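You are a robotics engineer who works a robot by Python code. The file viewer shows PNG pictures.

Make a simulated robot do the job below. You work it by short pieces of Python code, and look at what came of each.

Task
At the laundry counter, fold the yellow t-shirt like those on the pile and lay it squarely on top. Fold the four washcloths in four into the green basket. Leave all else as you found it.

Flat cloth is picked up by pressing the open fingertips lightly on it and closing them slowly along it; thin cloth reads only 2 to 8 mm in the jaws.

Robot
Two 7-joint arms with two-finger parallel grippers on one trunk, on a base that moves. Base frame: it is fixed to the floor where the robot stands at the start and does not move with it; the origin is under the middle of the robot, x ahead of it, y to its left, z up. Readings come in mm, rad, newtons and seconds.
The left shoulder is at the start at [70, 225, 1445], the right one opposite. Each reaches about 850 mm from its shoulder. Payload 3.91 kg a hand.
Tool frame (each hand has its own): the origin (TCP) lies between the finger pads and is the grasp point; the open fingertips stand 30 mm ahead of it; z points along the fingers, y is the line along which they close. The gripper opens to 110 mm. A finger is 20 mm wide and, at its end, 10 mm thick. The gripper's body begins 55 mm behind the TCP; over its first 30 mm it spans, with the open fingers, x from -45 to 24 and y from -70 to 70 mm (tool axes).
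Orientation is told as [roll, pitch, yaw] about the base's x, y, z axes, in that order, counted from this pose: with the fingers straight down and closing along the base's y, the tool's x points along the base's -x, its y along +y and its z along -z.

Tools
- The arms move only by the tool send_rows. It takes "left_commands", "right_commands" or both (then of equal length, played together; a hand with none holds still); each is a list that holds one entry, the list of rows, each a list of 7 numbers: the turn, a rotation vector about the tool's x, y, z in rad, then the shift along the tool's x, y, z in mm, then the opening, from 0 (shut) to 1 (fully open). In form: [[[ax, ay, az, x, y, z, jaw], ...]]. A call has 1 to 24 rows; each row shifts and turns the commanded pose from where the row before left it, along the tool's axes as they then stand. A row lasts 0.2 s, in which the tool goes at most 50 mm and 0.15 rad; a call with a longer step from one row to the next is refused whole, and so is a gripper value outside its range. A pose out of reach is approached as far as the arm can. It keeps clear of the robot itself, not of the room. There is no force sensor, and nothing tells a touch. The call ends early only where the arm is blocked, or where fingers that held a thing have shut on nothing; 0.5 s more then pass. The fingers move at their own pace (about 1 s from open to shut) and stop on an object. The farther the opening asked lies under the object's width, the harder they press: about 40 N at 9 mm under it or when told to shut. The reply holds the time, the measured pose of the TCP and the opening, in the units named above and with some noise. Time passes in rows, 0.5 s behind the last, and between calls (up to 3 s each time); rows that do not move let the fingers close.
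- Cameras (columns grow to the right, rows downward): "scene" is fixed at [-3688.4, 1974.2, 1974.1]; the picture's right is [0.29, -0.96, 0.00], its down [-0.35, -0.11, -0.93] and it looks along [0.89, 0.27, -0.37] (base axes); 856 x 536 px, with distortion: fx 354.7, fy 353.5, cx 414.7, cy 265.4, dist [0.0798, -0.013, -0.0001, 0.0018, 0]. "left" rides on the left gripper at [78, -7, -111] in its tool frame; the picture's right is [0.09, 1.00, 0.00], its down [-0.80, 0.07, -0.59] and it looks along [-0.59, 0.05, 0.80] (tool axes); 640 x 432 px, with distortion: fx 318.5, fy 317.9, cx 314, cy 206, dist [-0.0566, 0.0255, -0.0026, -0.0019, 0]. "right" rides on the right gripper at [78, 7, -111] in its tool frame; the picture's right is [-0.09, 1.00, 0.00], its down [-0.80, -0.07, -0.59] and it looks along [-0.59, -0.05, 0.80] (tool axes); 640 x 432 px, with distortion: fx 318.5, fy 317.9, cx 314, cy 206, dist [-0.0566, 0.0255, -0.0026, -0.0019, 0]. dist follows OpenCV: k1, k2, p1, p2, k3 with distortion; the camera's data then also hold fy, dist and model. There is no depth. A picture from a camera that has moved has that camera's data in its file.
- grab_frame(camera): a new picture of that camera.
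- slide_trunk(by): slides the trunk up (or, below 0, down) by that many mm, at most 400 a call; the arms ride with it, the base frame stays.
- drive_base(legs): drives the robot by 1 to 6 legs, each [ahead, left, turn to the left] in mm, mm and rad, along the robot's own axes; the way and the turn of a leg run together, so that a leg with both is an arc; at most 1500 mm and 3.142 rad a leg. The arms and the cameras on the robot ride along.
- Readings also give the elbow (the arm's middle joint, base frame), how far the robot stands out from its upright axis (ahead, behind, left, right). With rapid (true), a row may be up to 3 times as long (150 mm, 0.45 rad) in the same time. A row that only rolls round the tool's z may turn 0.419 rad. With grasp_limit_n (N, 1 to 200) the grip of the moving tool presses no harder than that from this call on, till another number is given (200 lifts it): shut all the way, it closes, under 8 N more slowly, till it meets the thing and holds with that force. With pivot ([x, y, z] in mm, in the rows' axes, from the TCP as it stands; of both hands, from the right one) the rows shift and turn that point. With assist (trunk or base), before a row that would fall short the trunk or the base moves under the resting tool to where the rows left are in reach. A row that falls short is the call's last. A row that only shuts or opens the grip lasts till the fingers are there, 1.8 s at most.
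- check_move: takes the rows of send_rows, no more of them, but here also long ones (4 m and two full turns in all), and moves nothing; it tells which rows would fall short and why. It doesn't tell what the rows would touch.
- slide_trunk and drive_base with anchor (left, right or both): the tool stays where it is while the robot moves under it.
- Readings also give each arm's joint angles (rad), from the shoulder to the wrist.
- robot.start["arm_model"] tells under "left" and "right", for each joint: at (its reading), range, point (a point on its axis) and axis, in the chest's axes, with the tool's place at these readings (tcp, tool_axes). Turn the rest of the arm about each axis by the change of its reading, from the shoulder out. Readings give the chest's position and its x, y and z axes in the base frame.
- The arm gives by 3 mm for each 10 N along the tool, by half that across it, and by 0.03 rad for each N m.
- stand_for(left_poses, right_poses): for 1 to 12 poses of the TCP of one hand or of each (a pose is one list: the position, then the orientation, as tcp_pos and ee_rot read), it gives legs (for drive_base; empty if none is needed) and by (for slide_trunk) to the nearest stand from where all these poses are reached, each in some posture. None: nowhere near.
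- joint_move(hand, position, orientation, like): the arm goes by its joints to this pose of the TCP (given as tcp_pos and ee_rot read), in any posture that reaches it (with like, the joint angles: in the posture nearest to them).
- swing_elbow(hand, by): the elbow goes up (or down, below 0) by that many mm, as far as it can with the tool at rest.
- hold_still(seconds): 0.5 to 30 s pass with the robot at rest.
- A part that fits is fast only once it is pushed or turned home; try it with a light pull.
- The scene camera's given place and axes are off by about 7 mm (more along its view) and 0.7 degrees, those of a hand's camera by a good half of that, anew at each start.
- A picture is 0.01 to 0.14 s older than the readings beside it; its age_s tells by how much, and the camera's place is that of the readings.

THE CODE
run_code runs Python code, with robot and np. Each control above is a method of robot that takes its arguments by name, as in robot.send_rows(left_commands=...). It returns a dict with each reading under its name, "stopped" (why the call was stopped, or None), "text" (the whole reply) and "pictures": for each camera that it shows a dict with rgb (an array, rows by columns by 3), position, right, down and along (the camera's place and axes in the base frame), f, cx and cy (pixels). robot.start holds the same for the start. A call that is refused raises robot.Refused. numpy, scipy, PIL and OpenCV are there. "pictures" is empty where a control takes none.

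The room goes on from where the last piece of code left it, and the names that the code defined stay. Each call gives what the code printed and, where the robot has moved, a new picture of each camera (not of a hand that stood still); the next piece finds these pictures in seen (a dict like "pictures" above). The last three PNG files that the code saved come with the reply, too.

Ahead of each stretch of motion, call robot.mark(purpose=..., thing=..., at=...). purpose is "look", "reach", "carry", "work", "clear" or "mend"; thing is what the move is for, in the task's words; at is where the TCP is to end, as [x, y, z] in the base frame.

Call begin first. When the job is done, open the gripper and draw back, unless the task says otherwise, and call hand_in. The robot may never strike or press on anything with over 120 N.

Request:
begin()

```text
The code runs in /workdir/runs/start0.
clock: 0.0
left_tcp_pos: [500.0, 307.3, 991.2]
left_ee_rot: [-0.002, 0.0, 0.002]
left_grip_width: 110.0
left_joint angles: [0.284, -0.023, 0.44, 1.421, -0.962, -1.74, 0.536]
left_elbow: [172.0, 227.0, 1162.0]
right_tcp_pos: [504.0, -86.4, 1024.5]
right_ee_rot: [-0.002, 0.002, 0.0]
right_grip_width: 110.0
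right_joint angles: [0.241, -0.106, -0.232, 1.522, -0.222, -1.785, 0.468]
right_elbow: [160.0, -189.0, 1160.0]
trunk travel left (down, up): [-940.0, 0.0]
robot x, y, heading: [1.5, 2.6, 0.001]
stands out: [550.0, 260.0, 400.0, 280.0]
chest position: [5.4, 1.1, 1444.8]
chest axes: [[1.0, 0.0, -0.0037], [0.0, 1.0, -0.0008], [0.0037, 0.0008, 1.0]]
at 0 s; pictures: scene, right, left
```

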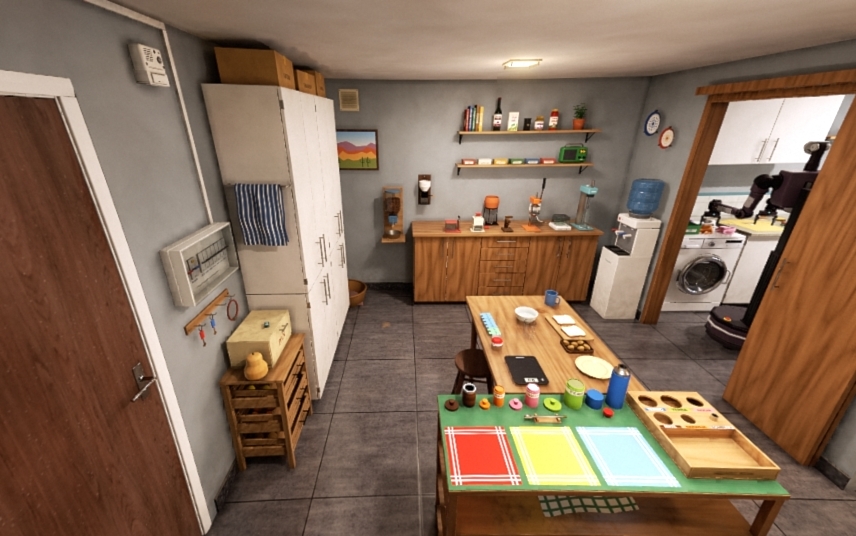

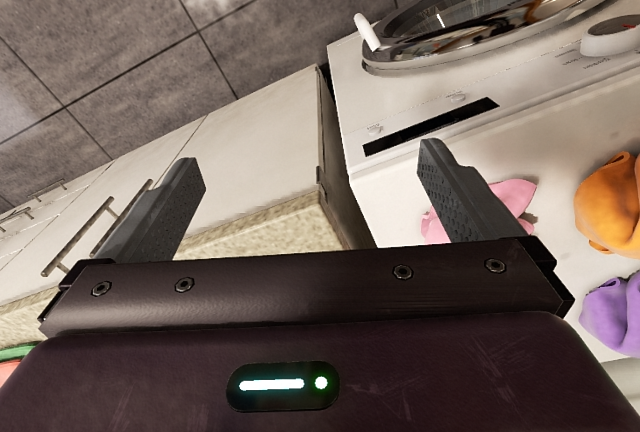

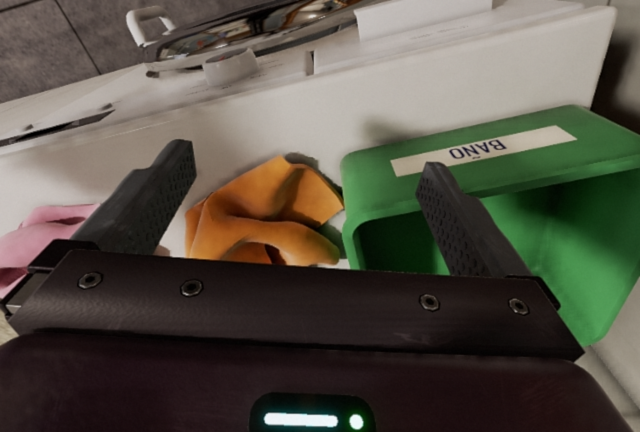

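```python
import numpy as np, cv2, json
from PIL import Image
s=robot.start
print({k:(v if k not in('pictures',) else list(v.keys())) for k,v in s.items() if k!='text'})
for k,p in s['pictures'].items():
    print(k,{a:(b if a!='rgb' else b.shape) for a,b in p.items()})
im=s['pictures']['scene']['rgb']
Image.fromarray(im[130:330,660:856]).resize((1176,1200),Image.LANCZOS).save('a.png')
```

```text
{'stopped': None, 'clock': 0.0, 'left_tcp_pos': [500.0, 307.3, 991.2], 'left_ee_rot': [-0.002, 0.0, 0.002], 'left_grip_width': 110.0, 'left_joint angles': [0.284, -0.023, 0.44, 1.421, -0.962, -1.74, 0.536], 'left_elbow': [172.0, 227.0, 1162.0], 'right_tcp_pos': [504.0, -86.4, 1024.5], 'right_ee_rot': [-0.002, 0.002, 0.0], 'right_grip_width': 110.0, 'right_joint angles': [0.241, -0.106, -0.232, 1.522, -0.222, -1.785, 0.468], 'right_elbow': [160.0, -189.0, 1160.0], 'trunk travel left (down, up)': [-940.0, 0.0], 'robot x, y, heading': [1.5, 2.6, 0.001], 'stands out': [550.0, 260.0, 400.0, 280.0], 'chest position': [5.4, 1.1, 1444.8], 'chest axes': [[1.0, 0.0, -0.0037], [0.0, 1.0, -0.0008], [0.0037, 0.0008, 1.0]], 'pictures': ['scene', 'right', 'left'], 'arm_model': {'left': {'at': [0.28484, -0.02234, 0.44035, 1.42105, -0.9615, -1.73922, 0.53617], 'range': [[-1.15192, 2.96706], [-0.40143, 2.56563], [-2.56563, 2.56563], [0.03491, 2.51327], [-1.46608, 1.46608], [-2.00713, 2.00713], [-3.00197, 3.00197]], 'point': [[64.6, 153.9, 0.6], [64.6, 223.9, 0.6], [90.2, 222.0, -85.7], [167.4, 225.9, -282.0], [427.6, 343.4, -272.3], [491.2, 305.7, -259.3], [491.6, 305.7, -314.3]], 'axis': [[0.0, -1.0, -0.0008], [0.9587, -0.0002, 0.2846], [-0.2845, 0.0216, 0.9584], [0.4029, -0.9045, 0.14], [-0.1515, 0.085, 0.9848], [-0.5096, -0.8604, -0.0042], [-0.0074, -0.0005, 1.0]], 'slides': [False, False, False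, False, False, False, False], 'tcp': [492.6, 305.8, -449.3], 'tool_axes': [[-1.0, -0.0014, -0.0074], [-0.0014, 1.0, 0.0005], [0.0074, 0.0005, -1.0]]}, 'right': {'at': [0.24155, -0.10612, -0.23283, 1.52193, -0.22148, -1.78547, 0.4674], 'range': [[-1.15192, 2.96706], [-0.40143, 2.56563], [-2.56563, 2.56563], [0.03491, 2.51327], [-1.46608, 1.46608], [-2.00713, 2.00713], [-3.00197, 3.00197]], 'point': [[64.6, -156.1, 0.3], [64.6, -226.1, 0.3], [86.4, -216.5, -86.5], [155.8, -189.5, -283.9], [430.1, -120.9, -242.8], [495.4, -87.8, -226.5], [495.7, -87.9, -281.5]], 'axis': [[0.0, -1.0, -0.0008], [-0.9701, 0.0002, -0.2428], [0.2415, 0.1067, -0.9645], [0.2488, -0.9675, -0.0447], [0.1953, 0.0953, -0.9761], [0.4512, -0.8924, 0.0031], [0.0053, -0.0008, -1.0]], 'slides': [False, False, False, False, False, False, False], 'tcp': [496.4, -88.0, -416.5], 'tool_axes': [[-1.0, -0.0008, -0.0053], [-0.0007, 1.0, -0.0008], [0.0053, -0.0008, -1.0]]}}}
scene {'position': array([-3688.4,  1974.2,  1974.1]), 'right': array([ 0.295 , -0.9555,  0.    ]), 'down': array([-0.3525, -0.1088, -0.9294]), 'along': array([ 0.8881,  0.2742, -0.369 ]), 'f': 354.7, 'cx': 414.7, 'cy': 265.4, 'fy': 353.5, 'dist': array([ 0.0798, -0.013 , -0.0001,  0.0018,  0.    ]), 'model': 'radial', 'age_s': 0.047, 'rgb': (536, 856, 3)}
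right {'position': array([ 425.1,  -78.5, 1135.7]), 'right': array([ 8.560e-02,  9.963e-01, -5.000e-04]), 'down': array([ 0.8017, -0.0687,  0.5937]), 'along': array([ 0.5915, -0.0512, -0.8046]), 'f': 318.5, 'cx': 314.0, 'cy': 206.0, 'fy': 317.9, 'dist': array([-0.0566,  0.0255, -0.0026, -0.0019,  0.    ]), 'model': 'radial', 'age_s': 0.044, 'rgb': (432, 640, 3)}
left {'position': array([ 421.9,  300. , 1102.9]), 'right': array([-9.100e-02,  9.959e-01,  6.000e-04]), 'down': array([0.8001, 0.0728, 0.5954]), 'along': array([ 0.5929,  0.0547, -0.8034]), 'f': 318.5, 'cx': 314.0, 'cy': 206.0, 'fy': 317.9, 'dist': array([-0.0566,  0.0255, -0.0026, -0.0019,  0.    ]), 'model': 'radial', 'age_s': 0.024, 'rgb': (432, 640, 3)}
at 0 s; pictures: a.png
```

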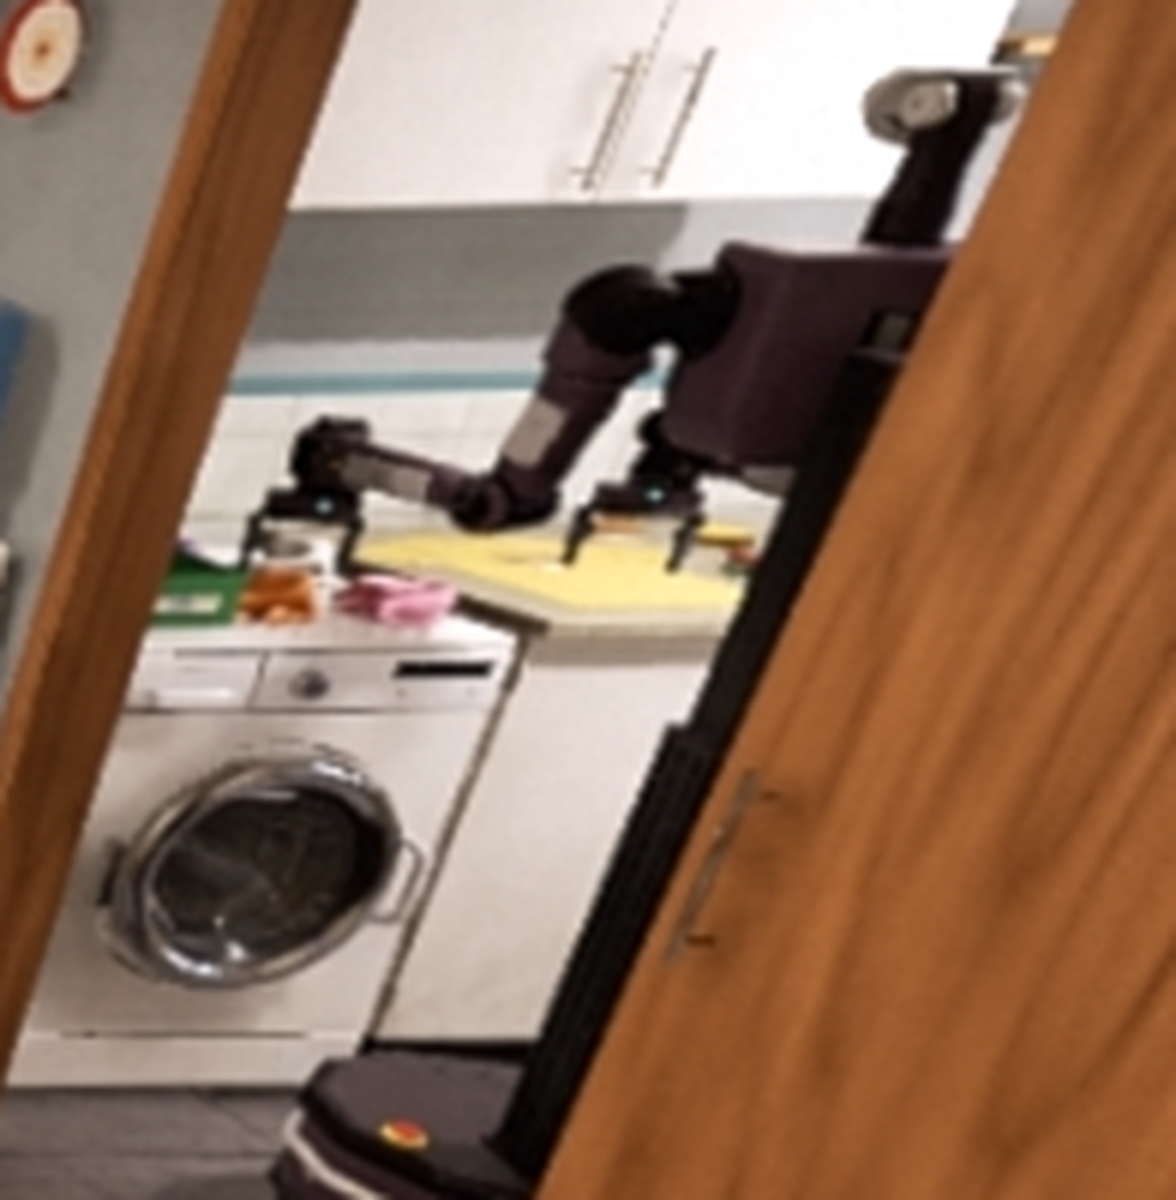

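```python
lib = r'''
import numpy as np, cv2, pickle
from PIL import Image, ImageDraw
from scipy.spatial.transform import Rotation as Rot, Slerp
R0=np.diag([-1.,1.,-1.])
def R_of(rpy): return Rot.from_euler('xyz',rpy).as_matrix()@R0
def rpy_of(R): return Rot.from_matrix(R@R0.T).as_euler('xyz')
def Kof(p): return np.array([[p['f'],0,p['cx']],[0,p['fy'],p['cy']],[0,0,1.]])
def camR(p):
    M=np.array([p['right'],p['down'],p['along']],float)
    U,_,Vt=np.linalg.svd(M); return U@Vt
def ray(p,uv):
    uv=np.array(uv,float).reshape(-1,1,2)
    n=cv2.undistortPointsIter(uv,Kof(p),np.array(p['dist'],float),None,None,(cv2.TERM_CRITERIA_COUNT|cv2.TERM_CRITERIA_EPS,50,1e-9)).reshape(-1,2)
    d=np.c_[n,np.ones(len(n))]@camR(p)
    return d/np.linalg.norm(d,axis=1)[:,None]
def onz(p,uv,z):
    d=ray(p,uv); c=np.array(p['position'],float)
    t=(z-c[2])/d[:,2]
    return c+d*t[:,None]
def proj(p,P):
    P=np.array(P,float).reshape(-1,3)
    q=(P-np.array(p['position'],float))@camR(p).T
    zz=np.maximum(q[:,2],1e-6)
    x=q[:,0]/zz;y=q[:,1]/zz
    k1,k2,p1,p2,k3=p['dist']; r2=x*x+y*y
    bad=(q[:,2]<=0)|(r2>2.6)
    r2=np.minimum(r2,10)
    f=1+k1*r2+k2*r2*r2+k3*r2**3
    xd=x*f+2*p1*x*y+p2*(r2+2*x*x); yd=y*f+p1*(r2+2*y*y)+2*p2*x*y
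    uv=np.c_[p['f']*xd+p['cx'],p['fy']*yd+p['cy']]
    uv[bad]=-1000
    return uv
def tri(obs):
    A=np.zeros((3,3));b=np.zeros(3);L=[]
    for p,uv in obs:
        d=ray(p,uv)[0];c=np.array(p['position'],float)
        M=np.eye(3)-np.outer(d,d);A+=M;b+=M@c;L.append((M,c))
    X=np.linalg.solve(A,b)
    return X,[round(float(np.linalg.norm(M@(X-c))),1) for M,c in L]
'''
open('lib.py','w').write(lib); exec(lib)
P0=robot.start['pictures']
pr,pl=P0['right'],P0['left']
# washer top front edge, counter edge
for z in (830,850,870,900):
    print(z,'R washer edge',onz(pr,[(352,176),(640,72)],z).round(0).tolist(),'L',onz(pl,[(0,158),(612,8)],z).round(0).tolist())
    print('  counter',onz(pr,[(320,203),(180,255)],z).round(0).tolist())
Image.fromarray(pr['rgb'][::-1,::-1]).resize((1280,864),Image.LANCZOS).save('a.png')
Image.fromarray(pl['rgb'][::-1,::-1]).resize((1280,864),Image.LANCZOS).save('b.png')
print(tri([(pr,(622,152)),(pl,(281,156))]))
print(tri([(pr,(357,17)),(pl,(130,15))]))
```

```text
830 R washer edge [[612.0, -52.0, 830.0], [522.0, 219.0, 830.0]] L [[594.0, 6.0, 830.0], [420.0, 524.0, 830.0]]
  counter [[646.0, -90.0, 830.0], [717.0, -287.0, 830.0]]
850 R washer edge [[600.0, -54.0, 850.0], [516.0, 200.0, 850.0]] L [[581.0, 28.0, 850.0], [421.0, 508.0, 850.0]]
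  counter [[632.0, -90.0, 850.0], [698.0, -273.0, 850.0]]
870 R washer edge [[587.0, -56.0, 870.0], [509.0, 180.0, 870.0]] L [[568.0, 49.0, 870.0], [421.0, 491.0, 870.0]]
  counter [[617.0, -89.0, 870.0], [679.0, -259.0, 870.0]]
900 R washer edge [[569.0, -58.0, 900.0], [500.0, 151.0, 900.0]] L [[550.0, 82.0, 900.0], [421.0, 467.0, 900.0]]
  counter [[595.0, -88.0, 900.0], [650.0, -239.0, 900.0]]
(array([608.23687062, 277.69074087, 791.14197308]), [18.4, 18.4])
(array([498.80811063,  -6.44074239, 482.12884484]), [6.2, 6.2])
at 0 s; pictures: a.png, b.png
```

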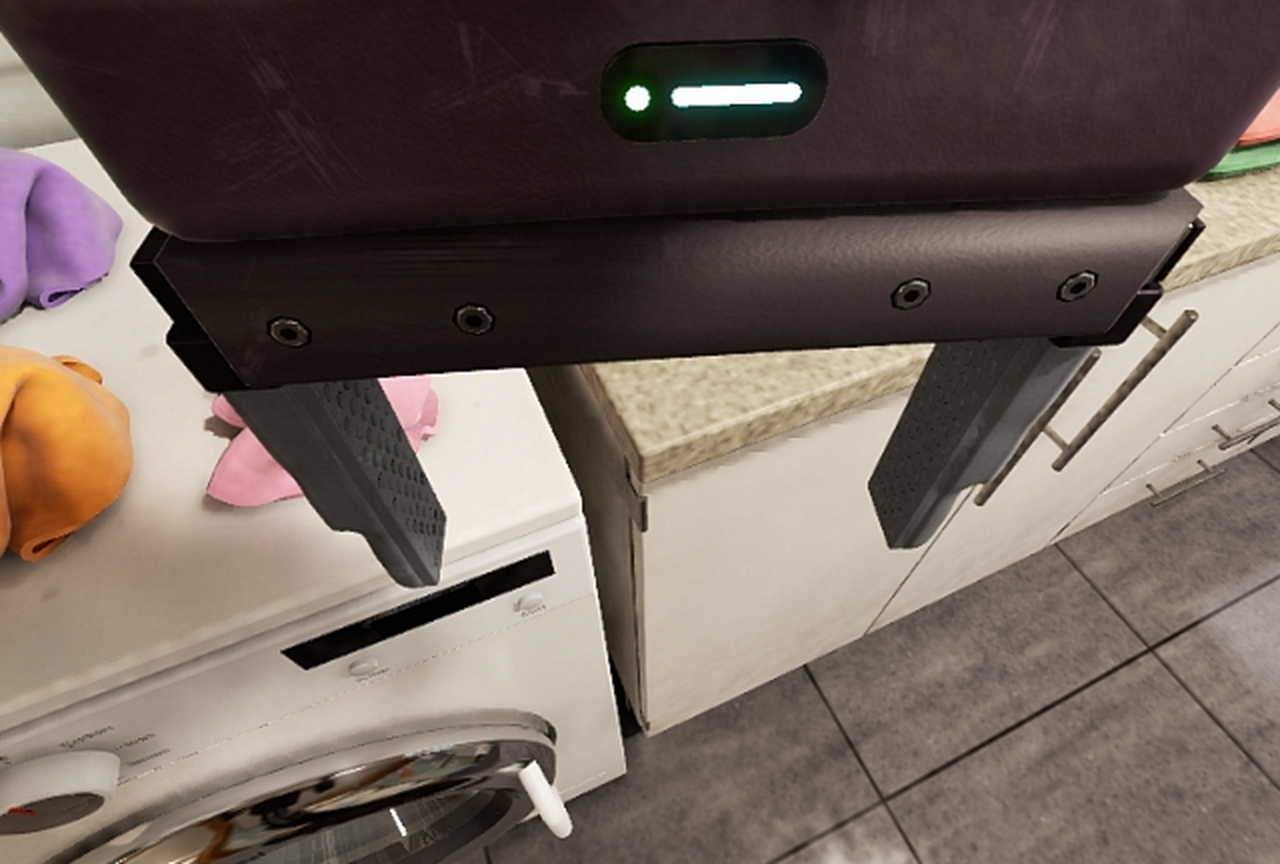

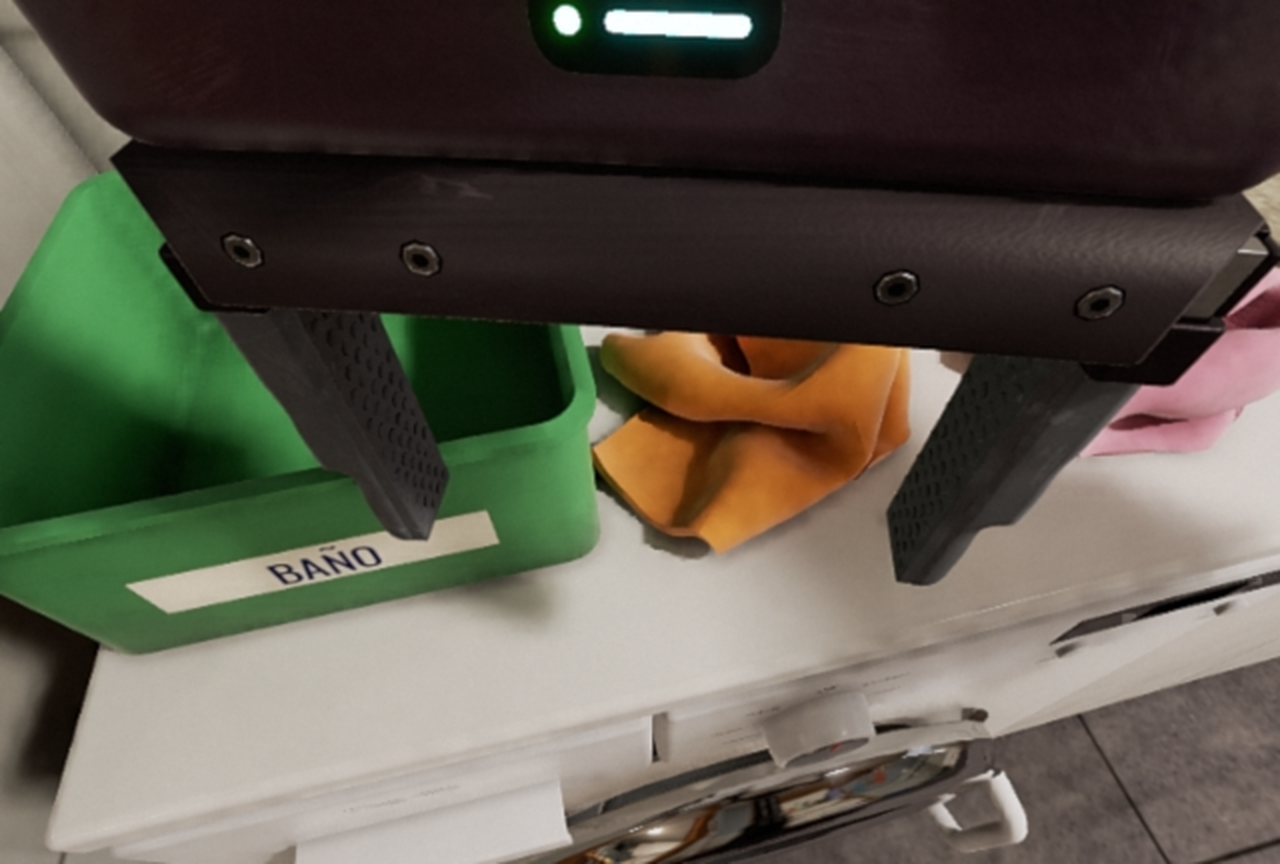

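```python
lib2 = r'''
TH=np.radians(19.0)
def Rz(a): return Rot.from_euler('z',a).as_matrix()
def W(p): return Rz(TH)@np.array(p,float)      # room -> base
def U(p): return np.array(p,float)@Rz(TH)      # base -> room
def ori(yaw=0,pitch=0,roll=0):
    "room-frame orientation, degrees; pitch>0: fingers point forward (along the hand's heading); roll>0: fingers point left"
    return Rz(TH+np.radians(yaw))@Rot.from_euler('y',-np.radians(pitch)).as_matrix()@Rot.from_euler('x',np.radians(roll)).as_matrix()@R0
class S: pass
def upd(r,reset=()):
    S.last=r
    for h in('left','right'):
        S.meas[h]=(np.array(r[h+'_tcp_pos'],float),R_of(r[h+'_ee_rot']))
        if h in reset: S.cmd[h]=S.meas[h]
def status():
    r=S.last
    for h in('left','right'):
        p,R=S.meas[h];pc,Rc=S.cmd[h]
        print(h,'room',U(p).round(1),'err',U(p-pc).round(1),'rot err',round(float(np.linalg.norm(Rot.from_matrix(R@Rc.T).as_rotvec())),3),'grip',r[h+'_grip_width'],'elb',U(r[h+'_elbow']).round(0),'q',np.round(r[h+'_joint angles'],2))
    b=r['robot x, y, heading'];print('base room',U([b[0],b[1],0])[:2].round(0),'head',round(np.degrees(b[2]-TH),1),'chest z',r['chest position'][2],'t',r['clock'],'stopped',r['stopped'])
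def rows_from(h,poses):
    p,R=S.cmd[h];rows=[]
    for (q,Q,j) in poses:
        rows.append([*Rot.from_matrix(R.T@Q).as_rotvec(),*(R.T@(q-p)),float(np.clip(j,0,1))]);p,R=q,Q
    return [[float(x) for x in r] for r in rows]
def dense(h,wps,smooth=0):
    "wps: (room pos|None, R|None, jaw|None). Returns a function of s in [0,len(wps)]"
    p,R=S.cmd[h];K=[(p,R,S.jaw[h])]
    for (q,Q,j) in wps:
        K.append((K[-1][0] if q is None else W(q),K[-1][1] if Q is None else Q,K[-1][2] if j is None else j))
    return K
def plan(L=None,R=None,v=45,w=0.135,ease=True):
    "both lists of equal length; v may be a list (mm per row for each leg)"
    hs={h:dense(h,x) for h,x in(('left',L),('right',R)) if x}
    n=len(next(iter(hs.values())))-1
    vs=v if isinstance(v,(list,tuple)) else [v]*n
    out={h:[] for h in hs}
    for i in range(n):
        m=1
        for h,K in hs.items():
            d=np.linalg.norm(K[i+1][0]-K[i][0]);a=np.linalg.norm(Rot.from_matrix(K[i][1].T@K[i+1][1]).as_rotvec())
            m=max(m,int(np.ceil(d/vs[i]-1e-6)),int(np.ceil(a/w-1e-6)))
        for h,K in hs.items():
            rv=Rot.from_matrix(K[i][1].T@K[i+1][1]).as_rotvec()
            for k in range(1,m+1):
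                t=k/m
                out[h].append((K[i][0]*(1-t)+K[i+1][0]*t,K[i][1]@Rot.from_rotvec(rv*t).as_matrix(),K[i][2]*(1-t)+K[i+1][2]*t))
    return out
def play(out,**kw):
    N=len(next(iter(out.values())))
    nch=int(np.ceil(N/24));sz=int(np.ceil(N/nch))
    for a in range(0,N,sz):
        args={h+'_commands':[rows_from(h,ps[a:a+sz])] for h,ps in out.items()}
        r=robot.send_rows(**args,**kw)
        for h,ps in out.items():
            q,Q,j=ps[a:a+sz][-1];S.cmd[h]=(q,Q);S.jaw[h]=j
        upd(r)
        S.log.append(r['text'])
        bad=r['stopped'] or any(np.linalg.norm(S.meas[h][0]-S.cmd[h][0])>15 for h in out)
        if bad:
            print('!!',r['text']);upd(r,reset=tuple(out));return False
    return True
def go(L=None,R=None,v=45,w=0.135,**kw): return play(plan(L,R,v,w),**kw)
def chk(L=None,R=None):
    args={}
    for h,x in(('left',L),('right',R)):
        if x: args[h+'_commands']=[rows_from(h,dense(h,x)[1:])]
    r=robot.check_move(**args);print(r['text']);return r
def mark(purpose,thing,at): robot.mark(purpose=purpose,thing=thing,at=[float(x) for x in W(at)])
def snap(name=None,cams=('left','right')):
    d={}
    for c in cams:
        r=robot.grab_frame(camera=c);d[c]=r['pictures'][c]
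    upd(r)
    if name: S.pics[name]=d; pickle.dump(S.pics,open('pics.pkl','wb'))
    return d
def rz(p,uv,z): return U(onz(p,uv,z))
def rproj(p,P): return proj(p,np.array(P,float).reshape(-1,3)@Rz(TH).T)
def ortho(p,z,ur,vr,s=1.0,grid=50,mask=None):
    "top view, up = into the wall, left = left. s px per mm"
    us=np.arange(ur[1],ur[0],-1/s);vs=np.arange(vr[1],vr[0],-1/s)
    UU,VV=np.meshgrid(us,vs,indexing='ij')
    uv=rproj(p,np.c_[UU.ravel(),VV.ravel(),np.full(UU.size,z)]).astype(np.float32).reshape(*UU.shape,2)
    im=cv2.remap(p['rgb'],uv[...,0],uv[...,1],cv2.INTER_CUBIC)
    if grid: im=gridon(im,ur,vr,s,grid)
    return im
def gridon(im,ur,vr,s,grid=50):
    im=np.ascontiguousarray(im);o=im.copy()
    for u in range(int(np.ceil(ur[0]/grid))*grid,int(ur[1]),grid):
        y=int(round((ur[1]-u)*s));cv2.line(o,(0,y),(im.shape[1],y),(0,0,255),1)
    for v in range(int(np.ceil(vr[0]/grid))*grid,int(vr[1]),grid):
        x=int(round((vr[1]-v)*s));cv2.line(o,(x,0),(x,im.shape[0]),(0,0,255),1)
    im=cv2.addWeighted(im,0.75,o,0.25,0)
    for u in range(int(np.ceil(ur[0]/grid))*grid,int(ur[1]),grid):
        y=int(round((ur[1]-u)*s));cv2.putText(im,str(u),(2,y-2),0,0.4,(255,0,0),1,cv2.LINE_AA)
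    for v in range(int(np.ceil(vr[0]/grid))*grid,int(vr[1]),grid):
        x=int(round((vr[1]-v)*s));cv2.putText(im,str(v),(x+2,12),0,0.4,(255,0,0),1,cv2.LINE_AA)
    return im
def up(p,k=2): return np.array(Image.fromarray(p['rgb'][::-1,::-1]).resize((640*k,432*k),Image.LANCZOS))
def ruv(xy,k=2):
    "pixel of up() picture -> raw pixel"
    xy=np.array(xy,float).reshape(-1,2);return np.c_[639-((xy[:,0]+.5)/k-.5),431-((xy[:,1]+.5)/k-.5)]
def save(im,n): Image.fromarray(im).save(n)
'''
open('lib2.py','w').write(lib2); exec(lib2)
S.meas={};S.cmd={};S.jaw={'left':1.,'right':1.};S.log=[];S.pics={'start':P0}
upd(robot.start,reset=('left','right'));status()
ps=P0['scene']
for n,uv in dict(post=(652,322),leaf1=(723,399),leaf2=(812,466),washerfoot=(662,311),washerR=(721,309),base=(705,335),wallcorner=(856,490)).items(): print(n,rz(ps,[uv],0).round(0))
for u in (750,800,850): 
    d=ray(ps,[(740,164.5)])[0];c=ps['position'];t=(u-U(c)[0])/U(d)[0];print('upper cab bottom',U(c+d*t).round(0))
chk(L=[([560,100,1300],ori(0,5),1)],R=[([480,-420,1330],ori(-12,10),1)])
```

```text
left room [572.8 127.8 991.2] err [0. 0. 0.] rot err 0.0 grip 110.0 elb [ 237.  159. 1162.] q [ 0.28 -0.02  0.44  1.42 -0.96 -1.74  0.54]
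right room [ 448.4 -245.8 1024.5] err [0. 0. 0.] rot err 0.0 grip 110.0 elb [  90. -231. 1160.] q [ 0.24 -0.11 -0.23  1.52 -0.22 -1.78  0.47]
base room [2. 2.] head -18.9 chest z 1444.8 t 0.0 stopped None
post [[432. 475.   0.]]
leaf1 [[-674.  687.    0.]]
leaf2 [[-1220.   638.     0.]]
washerfoot [[664. 217.   0.]]
washerR [[ 704. -435.    0.]]
base [[187. 138.   0.]]
wallcorner [[-1365.   559.     0.]]
upper cab bottom [ 750. -154. 1548.]
upper cab bottom [ 800. -199. 1542.]
upper cab bottom [ 850. -244. 1536.]
left hand would fall short: row 1 (row 1: the arm would meet the robot's body; short by 307.0 mm and 0.332 rad; another posture of the arm reaches the last pose; with assist the robot looks for a place from which the rows are in reach)
right hand would fall short: row 1 (row 1: the arm would meet the robot's body; short by 330.0 mm and 0.209 rad; another posture of the arm reaches the last pose; with assist the robot looks for a place from which the rows are in reach)
at 0 s; pictures: scene
```

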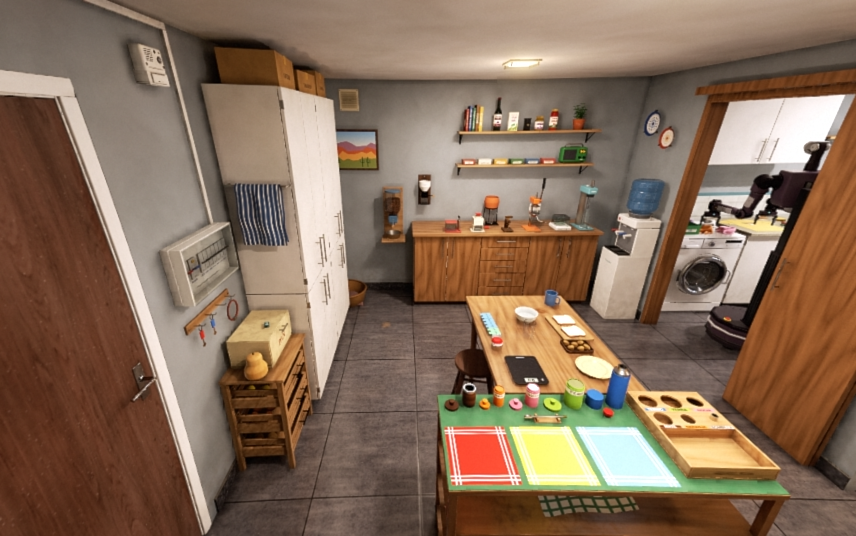

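```python
lib3=r'''
AM=robot.start['arm_model']
def fk(h,q):
    m=AM[h];T=np.eye(4);pts=[]
    for i in range(7):
        a=np.array(m['axis'][i]);a=a/np.linalg.norm(a);c=np.array(m['point'][i])
        pts.append(T[:3,:3]@c+T[:3,3])
        Ri=Rot.from_rotvec(a*(q[i]-m['at'][i])).as_matrix();Ti=np.eye(4);Ti[:3,:3]=Ri;Ti[:3,3]=c-Ri@c
        T=T@Ti
    return T[:3,:3]@np.array(m['tcp'])+T[:3,3],T[:3,:3]@np.array(m['tool_axes']).T,pts
def chkp(L=None,R=None):
    args={}
    for h,x in(('left',L),('right',R)):
        if x: args[h+'_commands']=[rows_from(h,dense(h,x)[1:])]
    return robot.check_move(**args)['text']
'''
open('lib3.py','w').write(lib3); exec(lib3)
for z in (1100,1200,1280):
  for pit in (0,15,30):
    print(z,pit,chkp(L=[([540,60,z],ori(-10,pit),1)])[:150],'|',chkp(R=[([480,-420,z],ori(-15,pit),1)])[:150])
r=robot.check_move(left_commands=[[[0,0,0,0,0,-10,1]]]);print(r.keys())
```

```text
1100 0 left hand would fall short: row 1 (row 1: the arm would meet the robot's body; short by 128.0 mm and 0.157 rad; another posture of the arm reaches the | right hand would fall short: row 1 (row 1: the arm would meet the robot's body; short by 149.0 mm and 0.052 rad; another posture of the arm reaches th
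1100 15 left hand would fall short: row 1 (row 1: the arm would meet the robot's body; short by 109.0 mm and 0.262 rad; another posture of the arm reaches the | every row is in reach
1100 30 every row is in reach | every row is in reach
1200 0 left hand would fall short: row 1 (row 1: the arm would meet the robot's body; short by 219.0 mm and 0.157 rad; another posture of the arm reaches the | right hand would fall short: row 1 (row 1: the arm would meet the robot's body; short by 224.0 mm and 0.052 rad; another posture of the arm reaches th
1200 15 left hand would fall short: row 1 (row 1: the arm would meet the robot's body; short by 217.0 mm and 0.297 rad; another posture of the arm reaches the | right hand would fall short: row 1 (row 1: the arm would meet the robot's body; short by 212.0 mm and 0.244 rad; another posture of the arm reaches th
1200 30 left hand would fall short: row 1 (row 1: the arm would meet the robot's body; short by 210.0 mm and 0.506 rad; another posture of the arm reaches the | right hand would fall short: row 1 (row 1: the arm would meet the robot's body; short by 150.0 mm and 0.314 rad; another posture of the arm reaches th
1280 0 left hand would fall short: row 1 (row 1: the arm would meet the robot's body; short by 295.0 mm and 0.14 rad; another posture of the arm reaches the  | right hand would fall short: row 1 (row 1: the arm would meet the robot's body; short by 286.0 mm and 0.052 rad; another posture of the arm reaches th
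1280 15 left hand would fall short: row 1 (row 1: the arm would meet the robot's body; short by 294.0 mm and 0.314 rad; another posture of the arm reaches the | right hand would fall short: row 1 (row 1: the arm would meet the robot's body; short by 278.0 mm and 0.244 rad; another posture of the arm reaches th
1280 30 left hand would fall short: row 1 (row 1: the arm would meet the robot's body; short by 292.0 mm and 0.541 rad; another posture of the arm reaches the | right hand would fall short: row 1 (row 1: the arm would meet the robot's body; short by 267.0 mm and 0.454 rad; another posture of the arm reaches th
dict_keys(['stopped', 'text', 'left hand would fall short', 'pictures'])
at 0 s; pictures: scene
```

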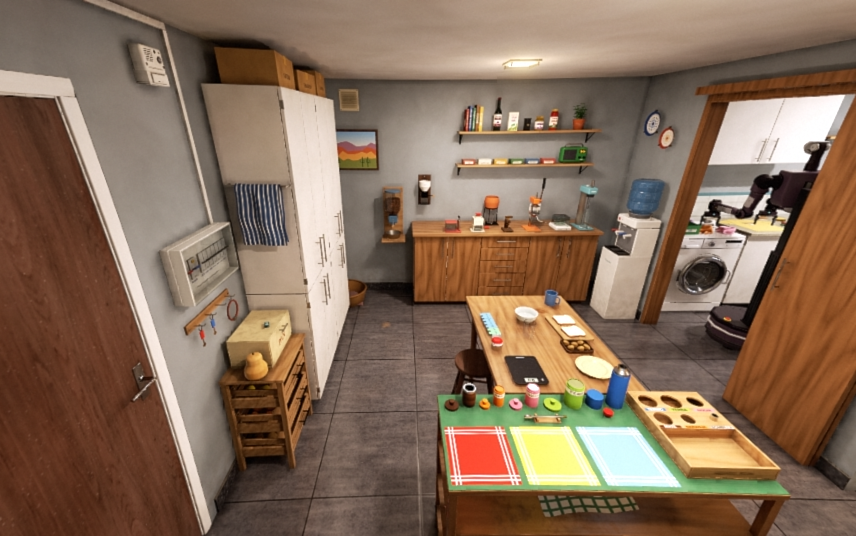

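```python
lib4=r'''
from scipy.optimize import least_squares
def chest():
    r=S.last;return np.array(r['chest position'],float),np.array(r['chest axes'],float).T
def ik(h,proom,R,q0=None,ch=None,elb=None,wq=0.5):
    c,C=ch or chest();p=C.T@(W(proom)-c);Rr=C.T@R
    q0=np.array(S.last[h+'_joint angles'] if q0 is None else q0,float)
    lo,hi=np.array(AM[h]['range']).T
    def f(q):
        t,T,pts=fk(h,q)
        e=[*(t-p),*(200*Rot.from_matrix(T@Rr.T).as_rotvec()),*(wq*(q-q0))]
        if elb is not None: e.append(0.1*(pts[3][2]-elb))
        return e
    s=least_squares(f,np.clip(q0,lo+1e-3,hi-1e-3),bounds=(lo,hi))
    t,T,pts=fk(h,s.x)
    return s.x,float(np.linalg.norm(s.fun[:6])),pts[3]
'''
open('lib4.py','w').write(lib4); exec(lib4)
for z,pit in((1200,0),(1280,0),(1280,15),(1200,15)):
  for e in(-250,-150,-50,50):
    q,er,el=ik('right',[480,-420,z],ori(-15,pit),elb=e);print(z,pit,e,q.round(2),round(er,1),el.round(0))
out=plan(R=[([480,-420,1250],ori(-15,15),1)],v=30)
print(robot.check_move(right_commands=[rows_from('right',out['right'])])['text'])
out=plan(R=[([560,-520,1250],ori(-15,15),1)],v=30)
print(robot.check_move(right_commands=[rows_from('right',out['right'])])['text'])
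out=plan(R=[([560,-420,1250],ori(-15,25),1)],v=30)
print(robot.check_move(right_commands=[rows_from('right',out['right'])])['text'])
```

```text
1200 0 -250 [ 0.63  0.02  0.02  1.47  0.   -2.01 -0.1 ] 23.7 [ 257. -232. -231.]
1200 0 -150 [ 0.63  0.02  0.02  1.47 -0.   -2.01 -0.1 ] 23.7 [ 258. -232. -230.]
1200 0 -50 [ 0.63  0.02  0.02  1.46 -0.   -2.01 -0.1 ] 23.7 [ 259. -232. -229.]
1200 0 50 [ 0.64  0.02  0.02  1.46 -0.   -2.01 -0.1 ] 23.8 [ 260. -232. -228.]
1280 0 -250 [ 0.7   0.02  0.02  1.55  0.   -2.01 -0.1 ] 60.7 [ 273. -232. -216.]
1280 0 -150 [ 0.7   0.02  0.02  1.55  0.   -2.01 -0.1 ] 60.7 [ 274. -232. -216.]
1280 0 -50 [ 0.7   0.02  0.02  1.54  0.   -2.01 -0.1 ] 60.7 [ 275. -232. -215.]
1280 0 50 [ 0.71  0.02  0.02  1.54  0.   -2.01 -0.1 ] 60.7 [ 276. -232. -214.]
1280 15 -250 [ 0.63 -0.    0.05  1.71  0.   -2.01 -0.11] 18.4 [ 258. -227. -230.]
1280 15 -150 [ 0.63 -0.    0.05  1.71 -0.   -2.01 -0.11] 18.4 [ 259. -227. -229.]
1280 15 -50 [ 0.64 -0.    0.05  1.71 -0.01 -2.01 -0.11] 18.4 [ 260. -226. -228.]
1280 15 50 [ 0.64 -0.    0.05  1.7  -0.01 -2.01 -0.11] 18.5 [ 260. -226. -228.]
1200 15 -250 [ 0.52 -0.04  0.11  1.66 -0.14 -1.92 -0.03] 0.0 [ 232. -216. -249.]
1200 15 -150 [ 0.64 -0.24  0.45  1.58 -0.93 -2.01  0.46] 0.8 [ 255. -164. -224.]
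1200 15 -50 [ 0.65 -0.24  0.46  1.57 -0.95 -2.01  0.48] 1.9 [ 256. -163. -223.]
1200 15 50 [ 0.65 -0.25  0.47  1.57 -0.97 -2.01  0.49] 3.0 [ 257. -162. -221.]
right hand would fall short: row 2, 3, 4, 5, 6, 7, 8, 9, 10 (row 2: the arm would meet the robot's body; short by 19.0 mm and 0.017 rad; another posture of the arm reaches the last pose; with assist the robot looks for a place from which the rows are in reach)
right hand would fall short: row 2, 3, 4, 5, 6, 7, 8, 9, 10, 11, 12, 13 (row 2: the arm would meet the robot's body; short by 10.0 mm and 0.0 rad; another posture of the arm reaches the last pose; with assist the robot looks for a place from which the rows are in reach)
right hand would fall short: row 4, 5, 6, 8 (row 4: the arm would meet the robot's body; short by 8.0 mm and 0.017 rad; another posture of the arm reaches the last pose; with assist the robot looks for a place from which the rows are in reach)
at 0 s; pictures: scene
```

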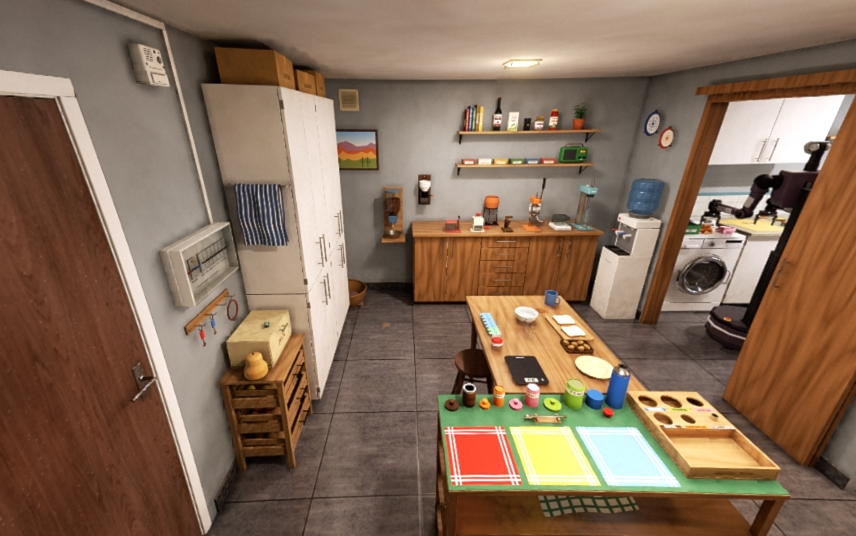

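```python
def family(h,p,R,ch=None,n=40,seed=0):
    rng=np.random.default_rng(seed);lo,hi=np.array(AM[h]['range']).T;sol=[]
    for i in range(n):
        q0=lo+(hi-lo)*rng.random(7)
        q,er,el=ik(h,p,R,q0=q0,ch=ch,wq=0.02)
        if er<1: sol.append((q,el))
    sol.sort(key=lambda s:s[0][2]);o=[]
    for q,el in sol:
        if not o or np.linalg.norm(q-o[-1][0])>0.35: o.append((q,el))
    return o
for p,R in(([480,-420,1250],ori(-15,10)),([480,-420,1330],ori(-15,10)),([520,-400,930],ori(-19,0))):
    print(p)
    for q,el in family('right',p,R): print('  ',q.round(2),el.round(0))
```

```text
[480, -420, 1250]
   [ 2.29  0.46 -2.57  1.54 -0.84  0.51  2.52] [ 280. -351.  168.]
   [ 1.93  0.68 -1.92  1.42 -1.35  0.18  2.24] [ 297. -399.   80.]
   [-0.98  2.57  0.82  1.49 -1.08  0.39  2.38] [ 287. -377.  134.]
   [ 2.26 -0.4   2.51  1.53  0.88  0.49 -2.71] [ 290. -120.  168.]
[480, -420, 1330]
   [ 2.43  0.43 -2.57  1.49 -0.94  0.67  2.47] [ 257. -341.  201.]
   [ 2.09  0.63 -1.94  1.35 -1.47  0.31  2.19] [ 289. -387.  120.]
   [-0.92  2.57  0.96  1.4  -1.31  0.46  2.27] [ 278. -376.  151.]
   [ 2.37 -0.4   2.44  1.47  1.05  0.62 -2.61] [ 271. -121.  192.]
[520, -400, 930]
   [ 1.23  0.01 -2.57  0.34 -0.73  0.69  2.41] [ 342. -217. -114.]
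   [ 1.06  0.06 -0.52  0.03 -0.79 -0.86  0.88] [ 336. -233. -129.]
   [ 0.89  0.11 -0.32  0.34 -0.72 -1.09  0.79] [ 310. -252. -172.]
   [ 0.78  0.08 -0.16  0.5  -0.53 -1.23  0.57] [ 291. -246. -197.]
   [ 0.73 -0.08  0.05  0.58  0.34 -1.29 -0.31] [ 279. -202. -209.]
   [ 1.03 -0.12  0.48  0.1   0.8  -0.89 -0.84] [ 331. -198. -137.]
   [ 1.16 -0.01  2.52  0.16  0.8   0.73 -2.25] [ 333. -235. -134.]
at 0 s; pictures: none, as the robot has not moved
```

```python
def chko(out):
    N=len(next(iter(out.values())))
    if N>24:
        idx=np.unique(np.round(np.linspace(0,N-1,24)).astype(int));out={h:[x[i] for i in idx] for h,x in out.items()}
    return robot.check_move(**{h+'_commands':[rows_from(h,x)] for h,x in out.items()})['text']
for zl,pl_,ul in((1200,30,560),(1230,30,600),(1200,25,600),(1200,35,520),(1260,30,620),(1260,25,660)):
    out=plan(L=[([ul-10,100,1060],ori(-12,22),1),([ul,40,zl],ori(-8,pl_),1)],R=[([ul-70,-300,1080],ori(-19,20),1),([ul-50,-420,zl+20],ori(-20,pl_),1)],v=40)
    print(zl,pl_,ul,chko(out))
```

```text
1200 30 560 every row is in reach
1230 30 600 every row is in reach
1200 25 600 every row is in reach
1200 35 520 every row is in reach
1260 30 620 left hand would fall short: row 10 (row 10: the arm would meet the robot's body; short by 17.0 mm and 0.017 rad; another posture of the arm reaches the last pose; with assist the robot looks for a place from which the rows are in reach)
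1260 25 660 left hand would fall short: row 11 (row 11: the arm would meet the robot's body; short by 29.0 mm and 0.017 rad; another posture of the arm reaches the last pose; with assist the robot looks for a place from which the rows are in reach)
at 0 s; pictures: scene
```

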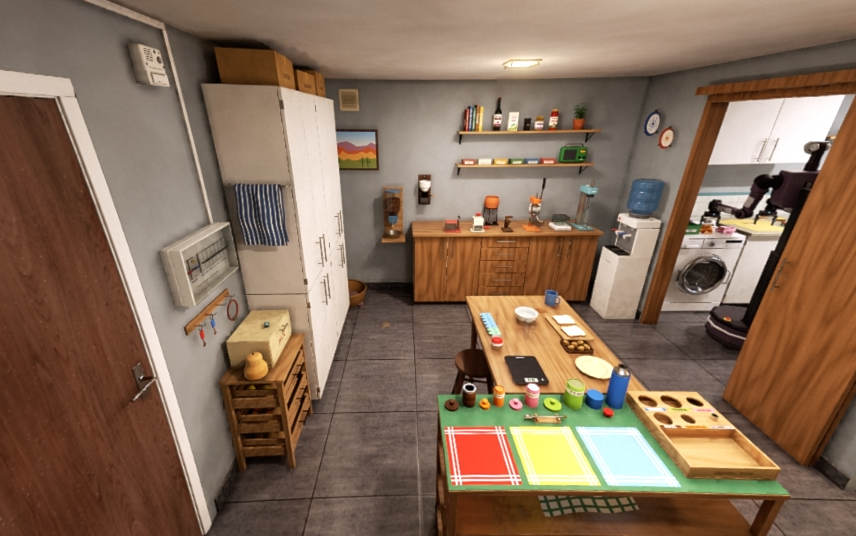

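```python
out=plan(L=[([580,100,1060],ori(-12,22),1),([590,40,1200],ori(-8,26),1)],R=[([520,-300,1080],ori(-19,20),1),([540,-430,1220],ori(-20,26),1)],v=40)
t=chko(out);print(t)
if t.startswith('every'):
    mark('look','yellow t-shirt, pile and washcloths',[540,-430,1220])
    play(out);status()
    d=snap('s1')
    save(up(d['right']),'a.png');save(up(d['left']),'b.png')
```

```text
every row is in reach
left room [ 588.6   39.4 1200.8] err [-1.4 -0.6  0.8] rot err 0.004 grip 110.0 elb [ 231.  113. 1169.] q [ 0.32 -0.16  0.21  1.96 -0.79 -1.87  0.71]
right room [ 538.4 -431.2 1220.1] err [-1.6 -1.2  0.1] rot err 0.005 grip 110.0 elb [ 176. -286. 1212.] q [ 0.62 -0.05  0.17  1.56 -0.56 -1.73  0.41]
base room [2. 2.] head -18.9 chest z 1444.6 t 3.2 stopped None
Traceback (most recent call last):
  File "code8", line 7, in <module>
    d=snap('s1')
KeyError: 'left_tcp_pos'
at 3 s; pictures: scene, right, left
```

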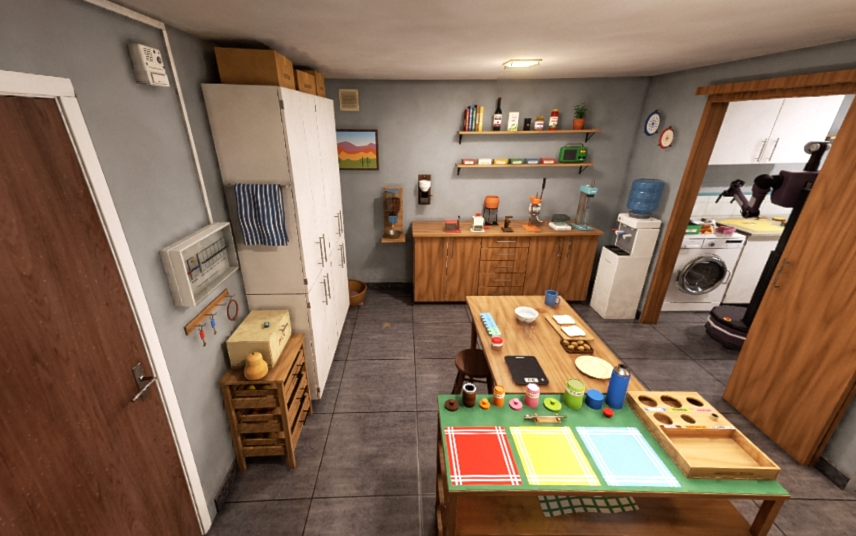

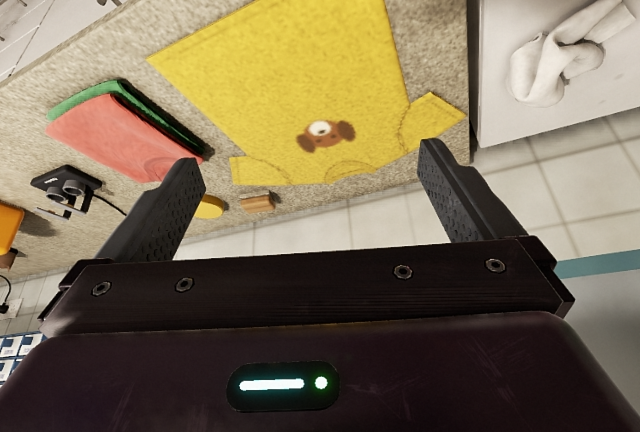

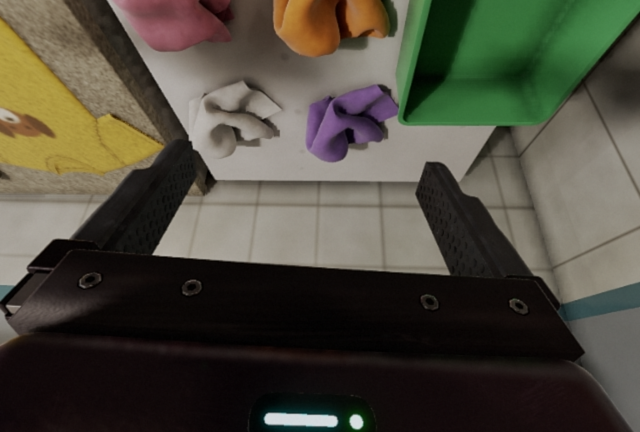

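```python
def snap(name=None,cams=('left','right')):
    d={}
    for c in cams:
        r=robot.grab_frame(camera=c);d[c]=r['pictures'][c]
    if name: S.pics[name]=d; pickle.dump(S.pics,open('pics.pkl','wb'))
    return d
print(S.last['text'])
upd(robot.start) if False else None
d={k:seen[k] for k in('left','right')};S.pics['s1']=d
save(up(d['right']),'a.png');save(up(d['left']),'b.png')
save(ortho(d['right'],900,(500,1200),(-1400,-100),1.1),'c.png')
```

```text
taken
at 3 s; pictures: a.png, b.png, c.png
```

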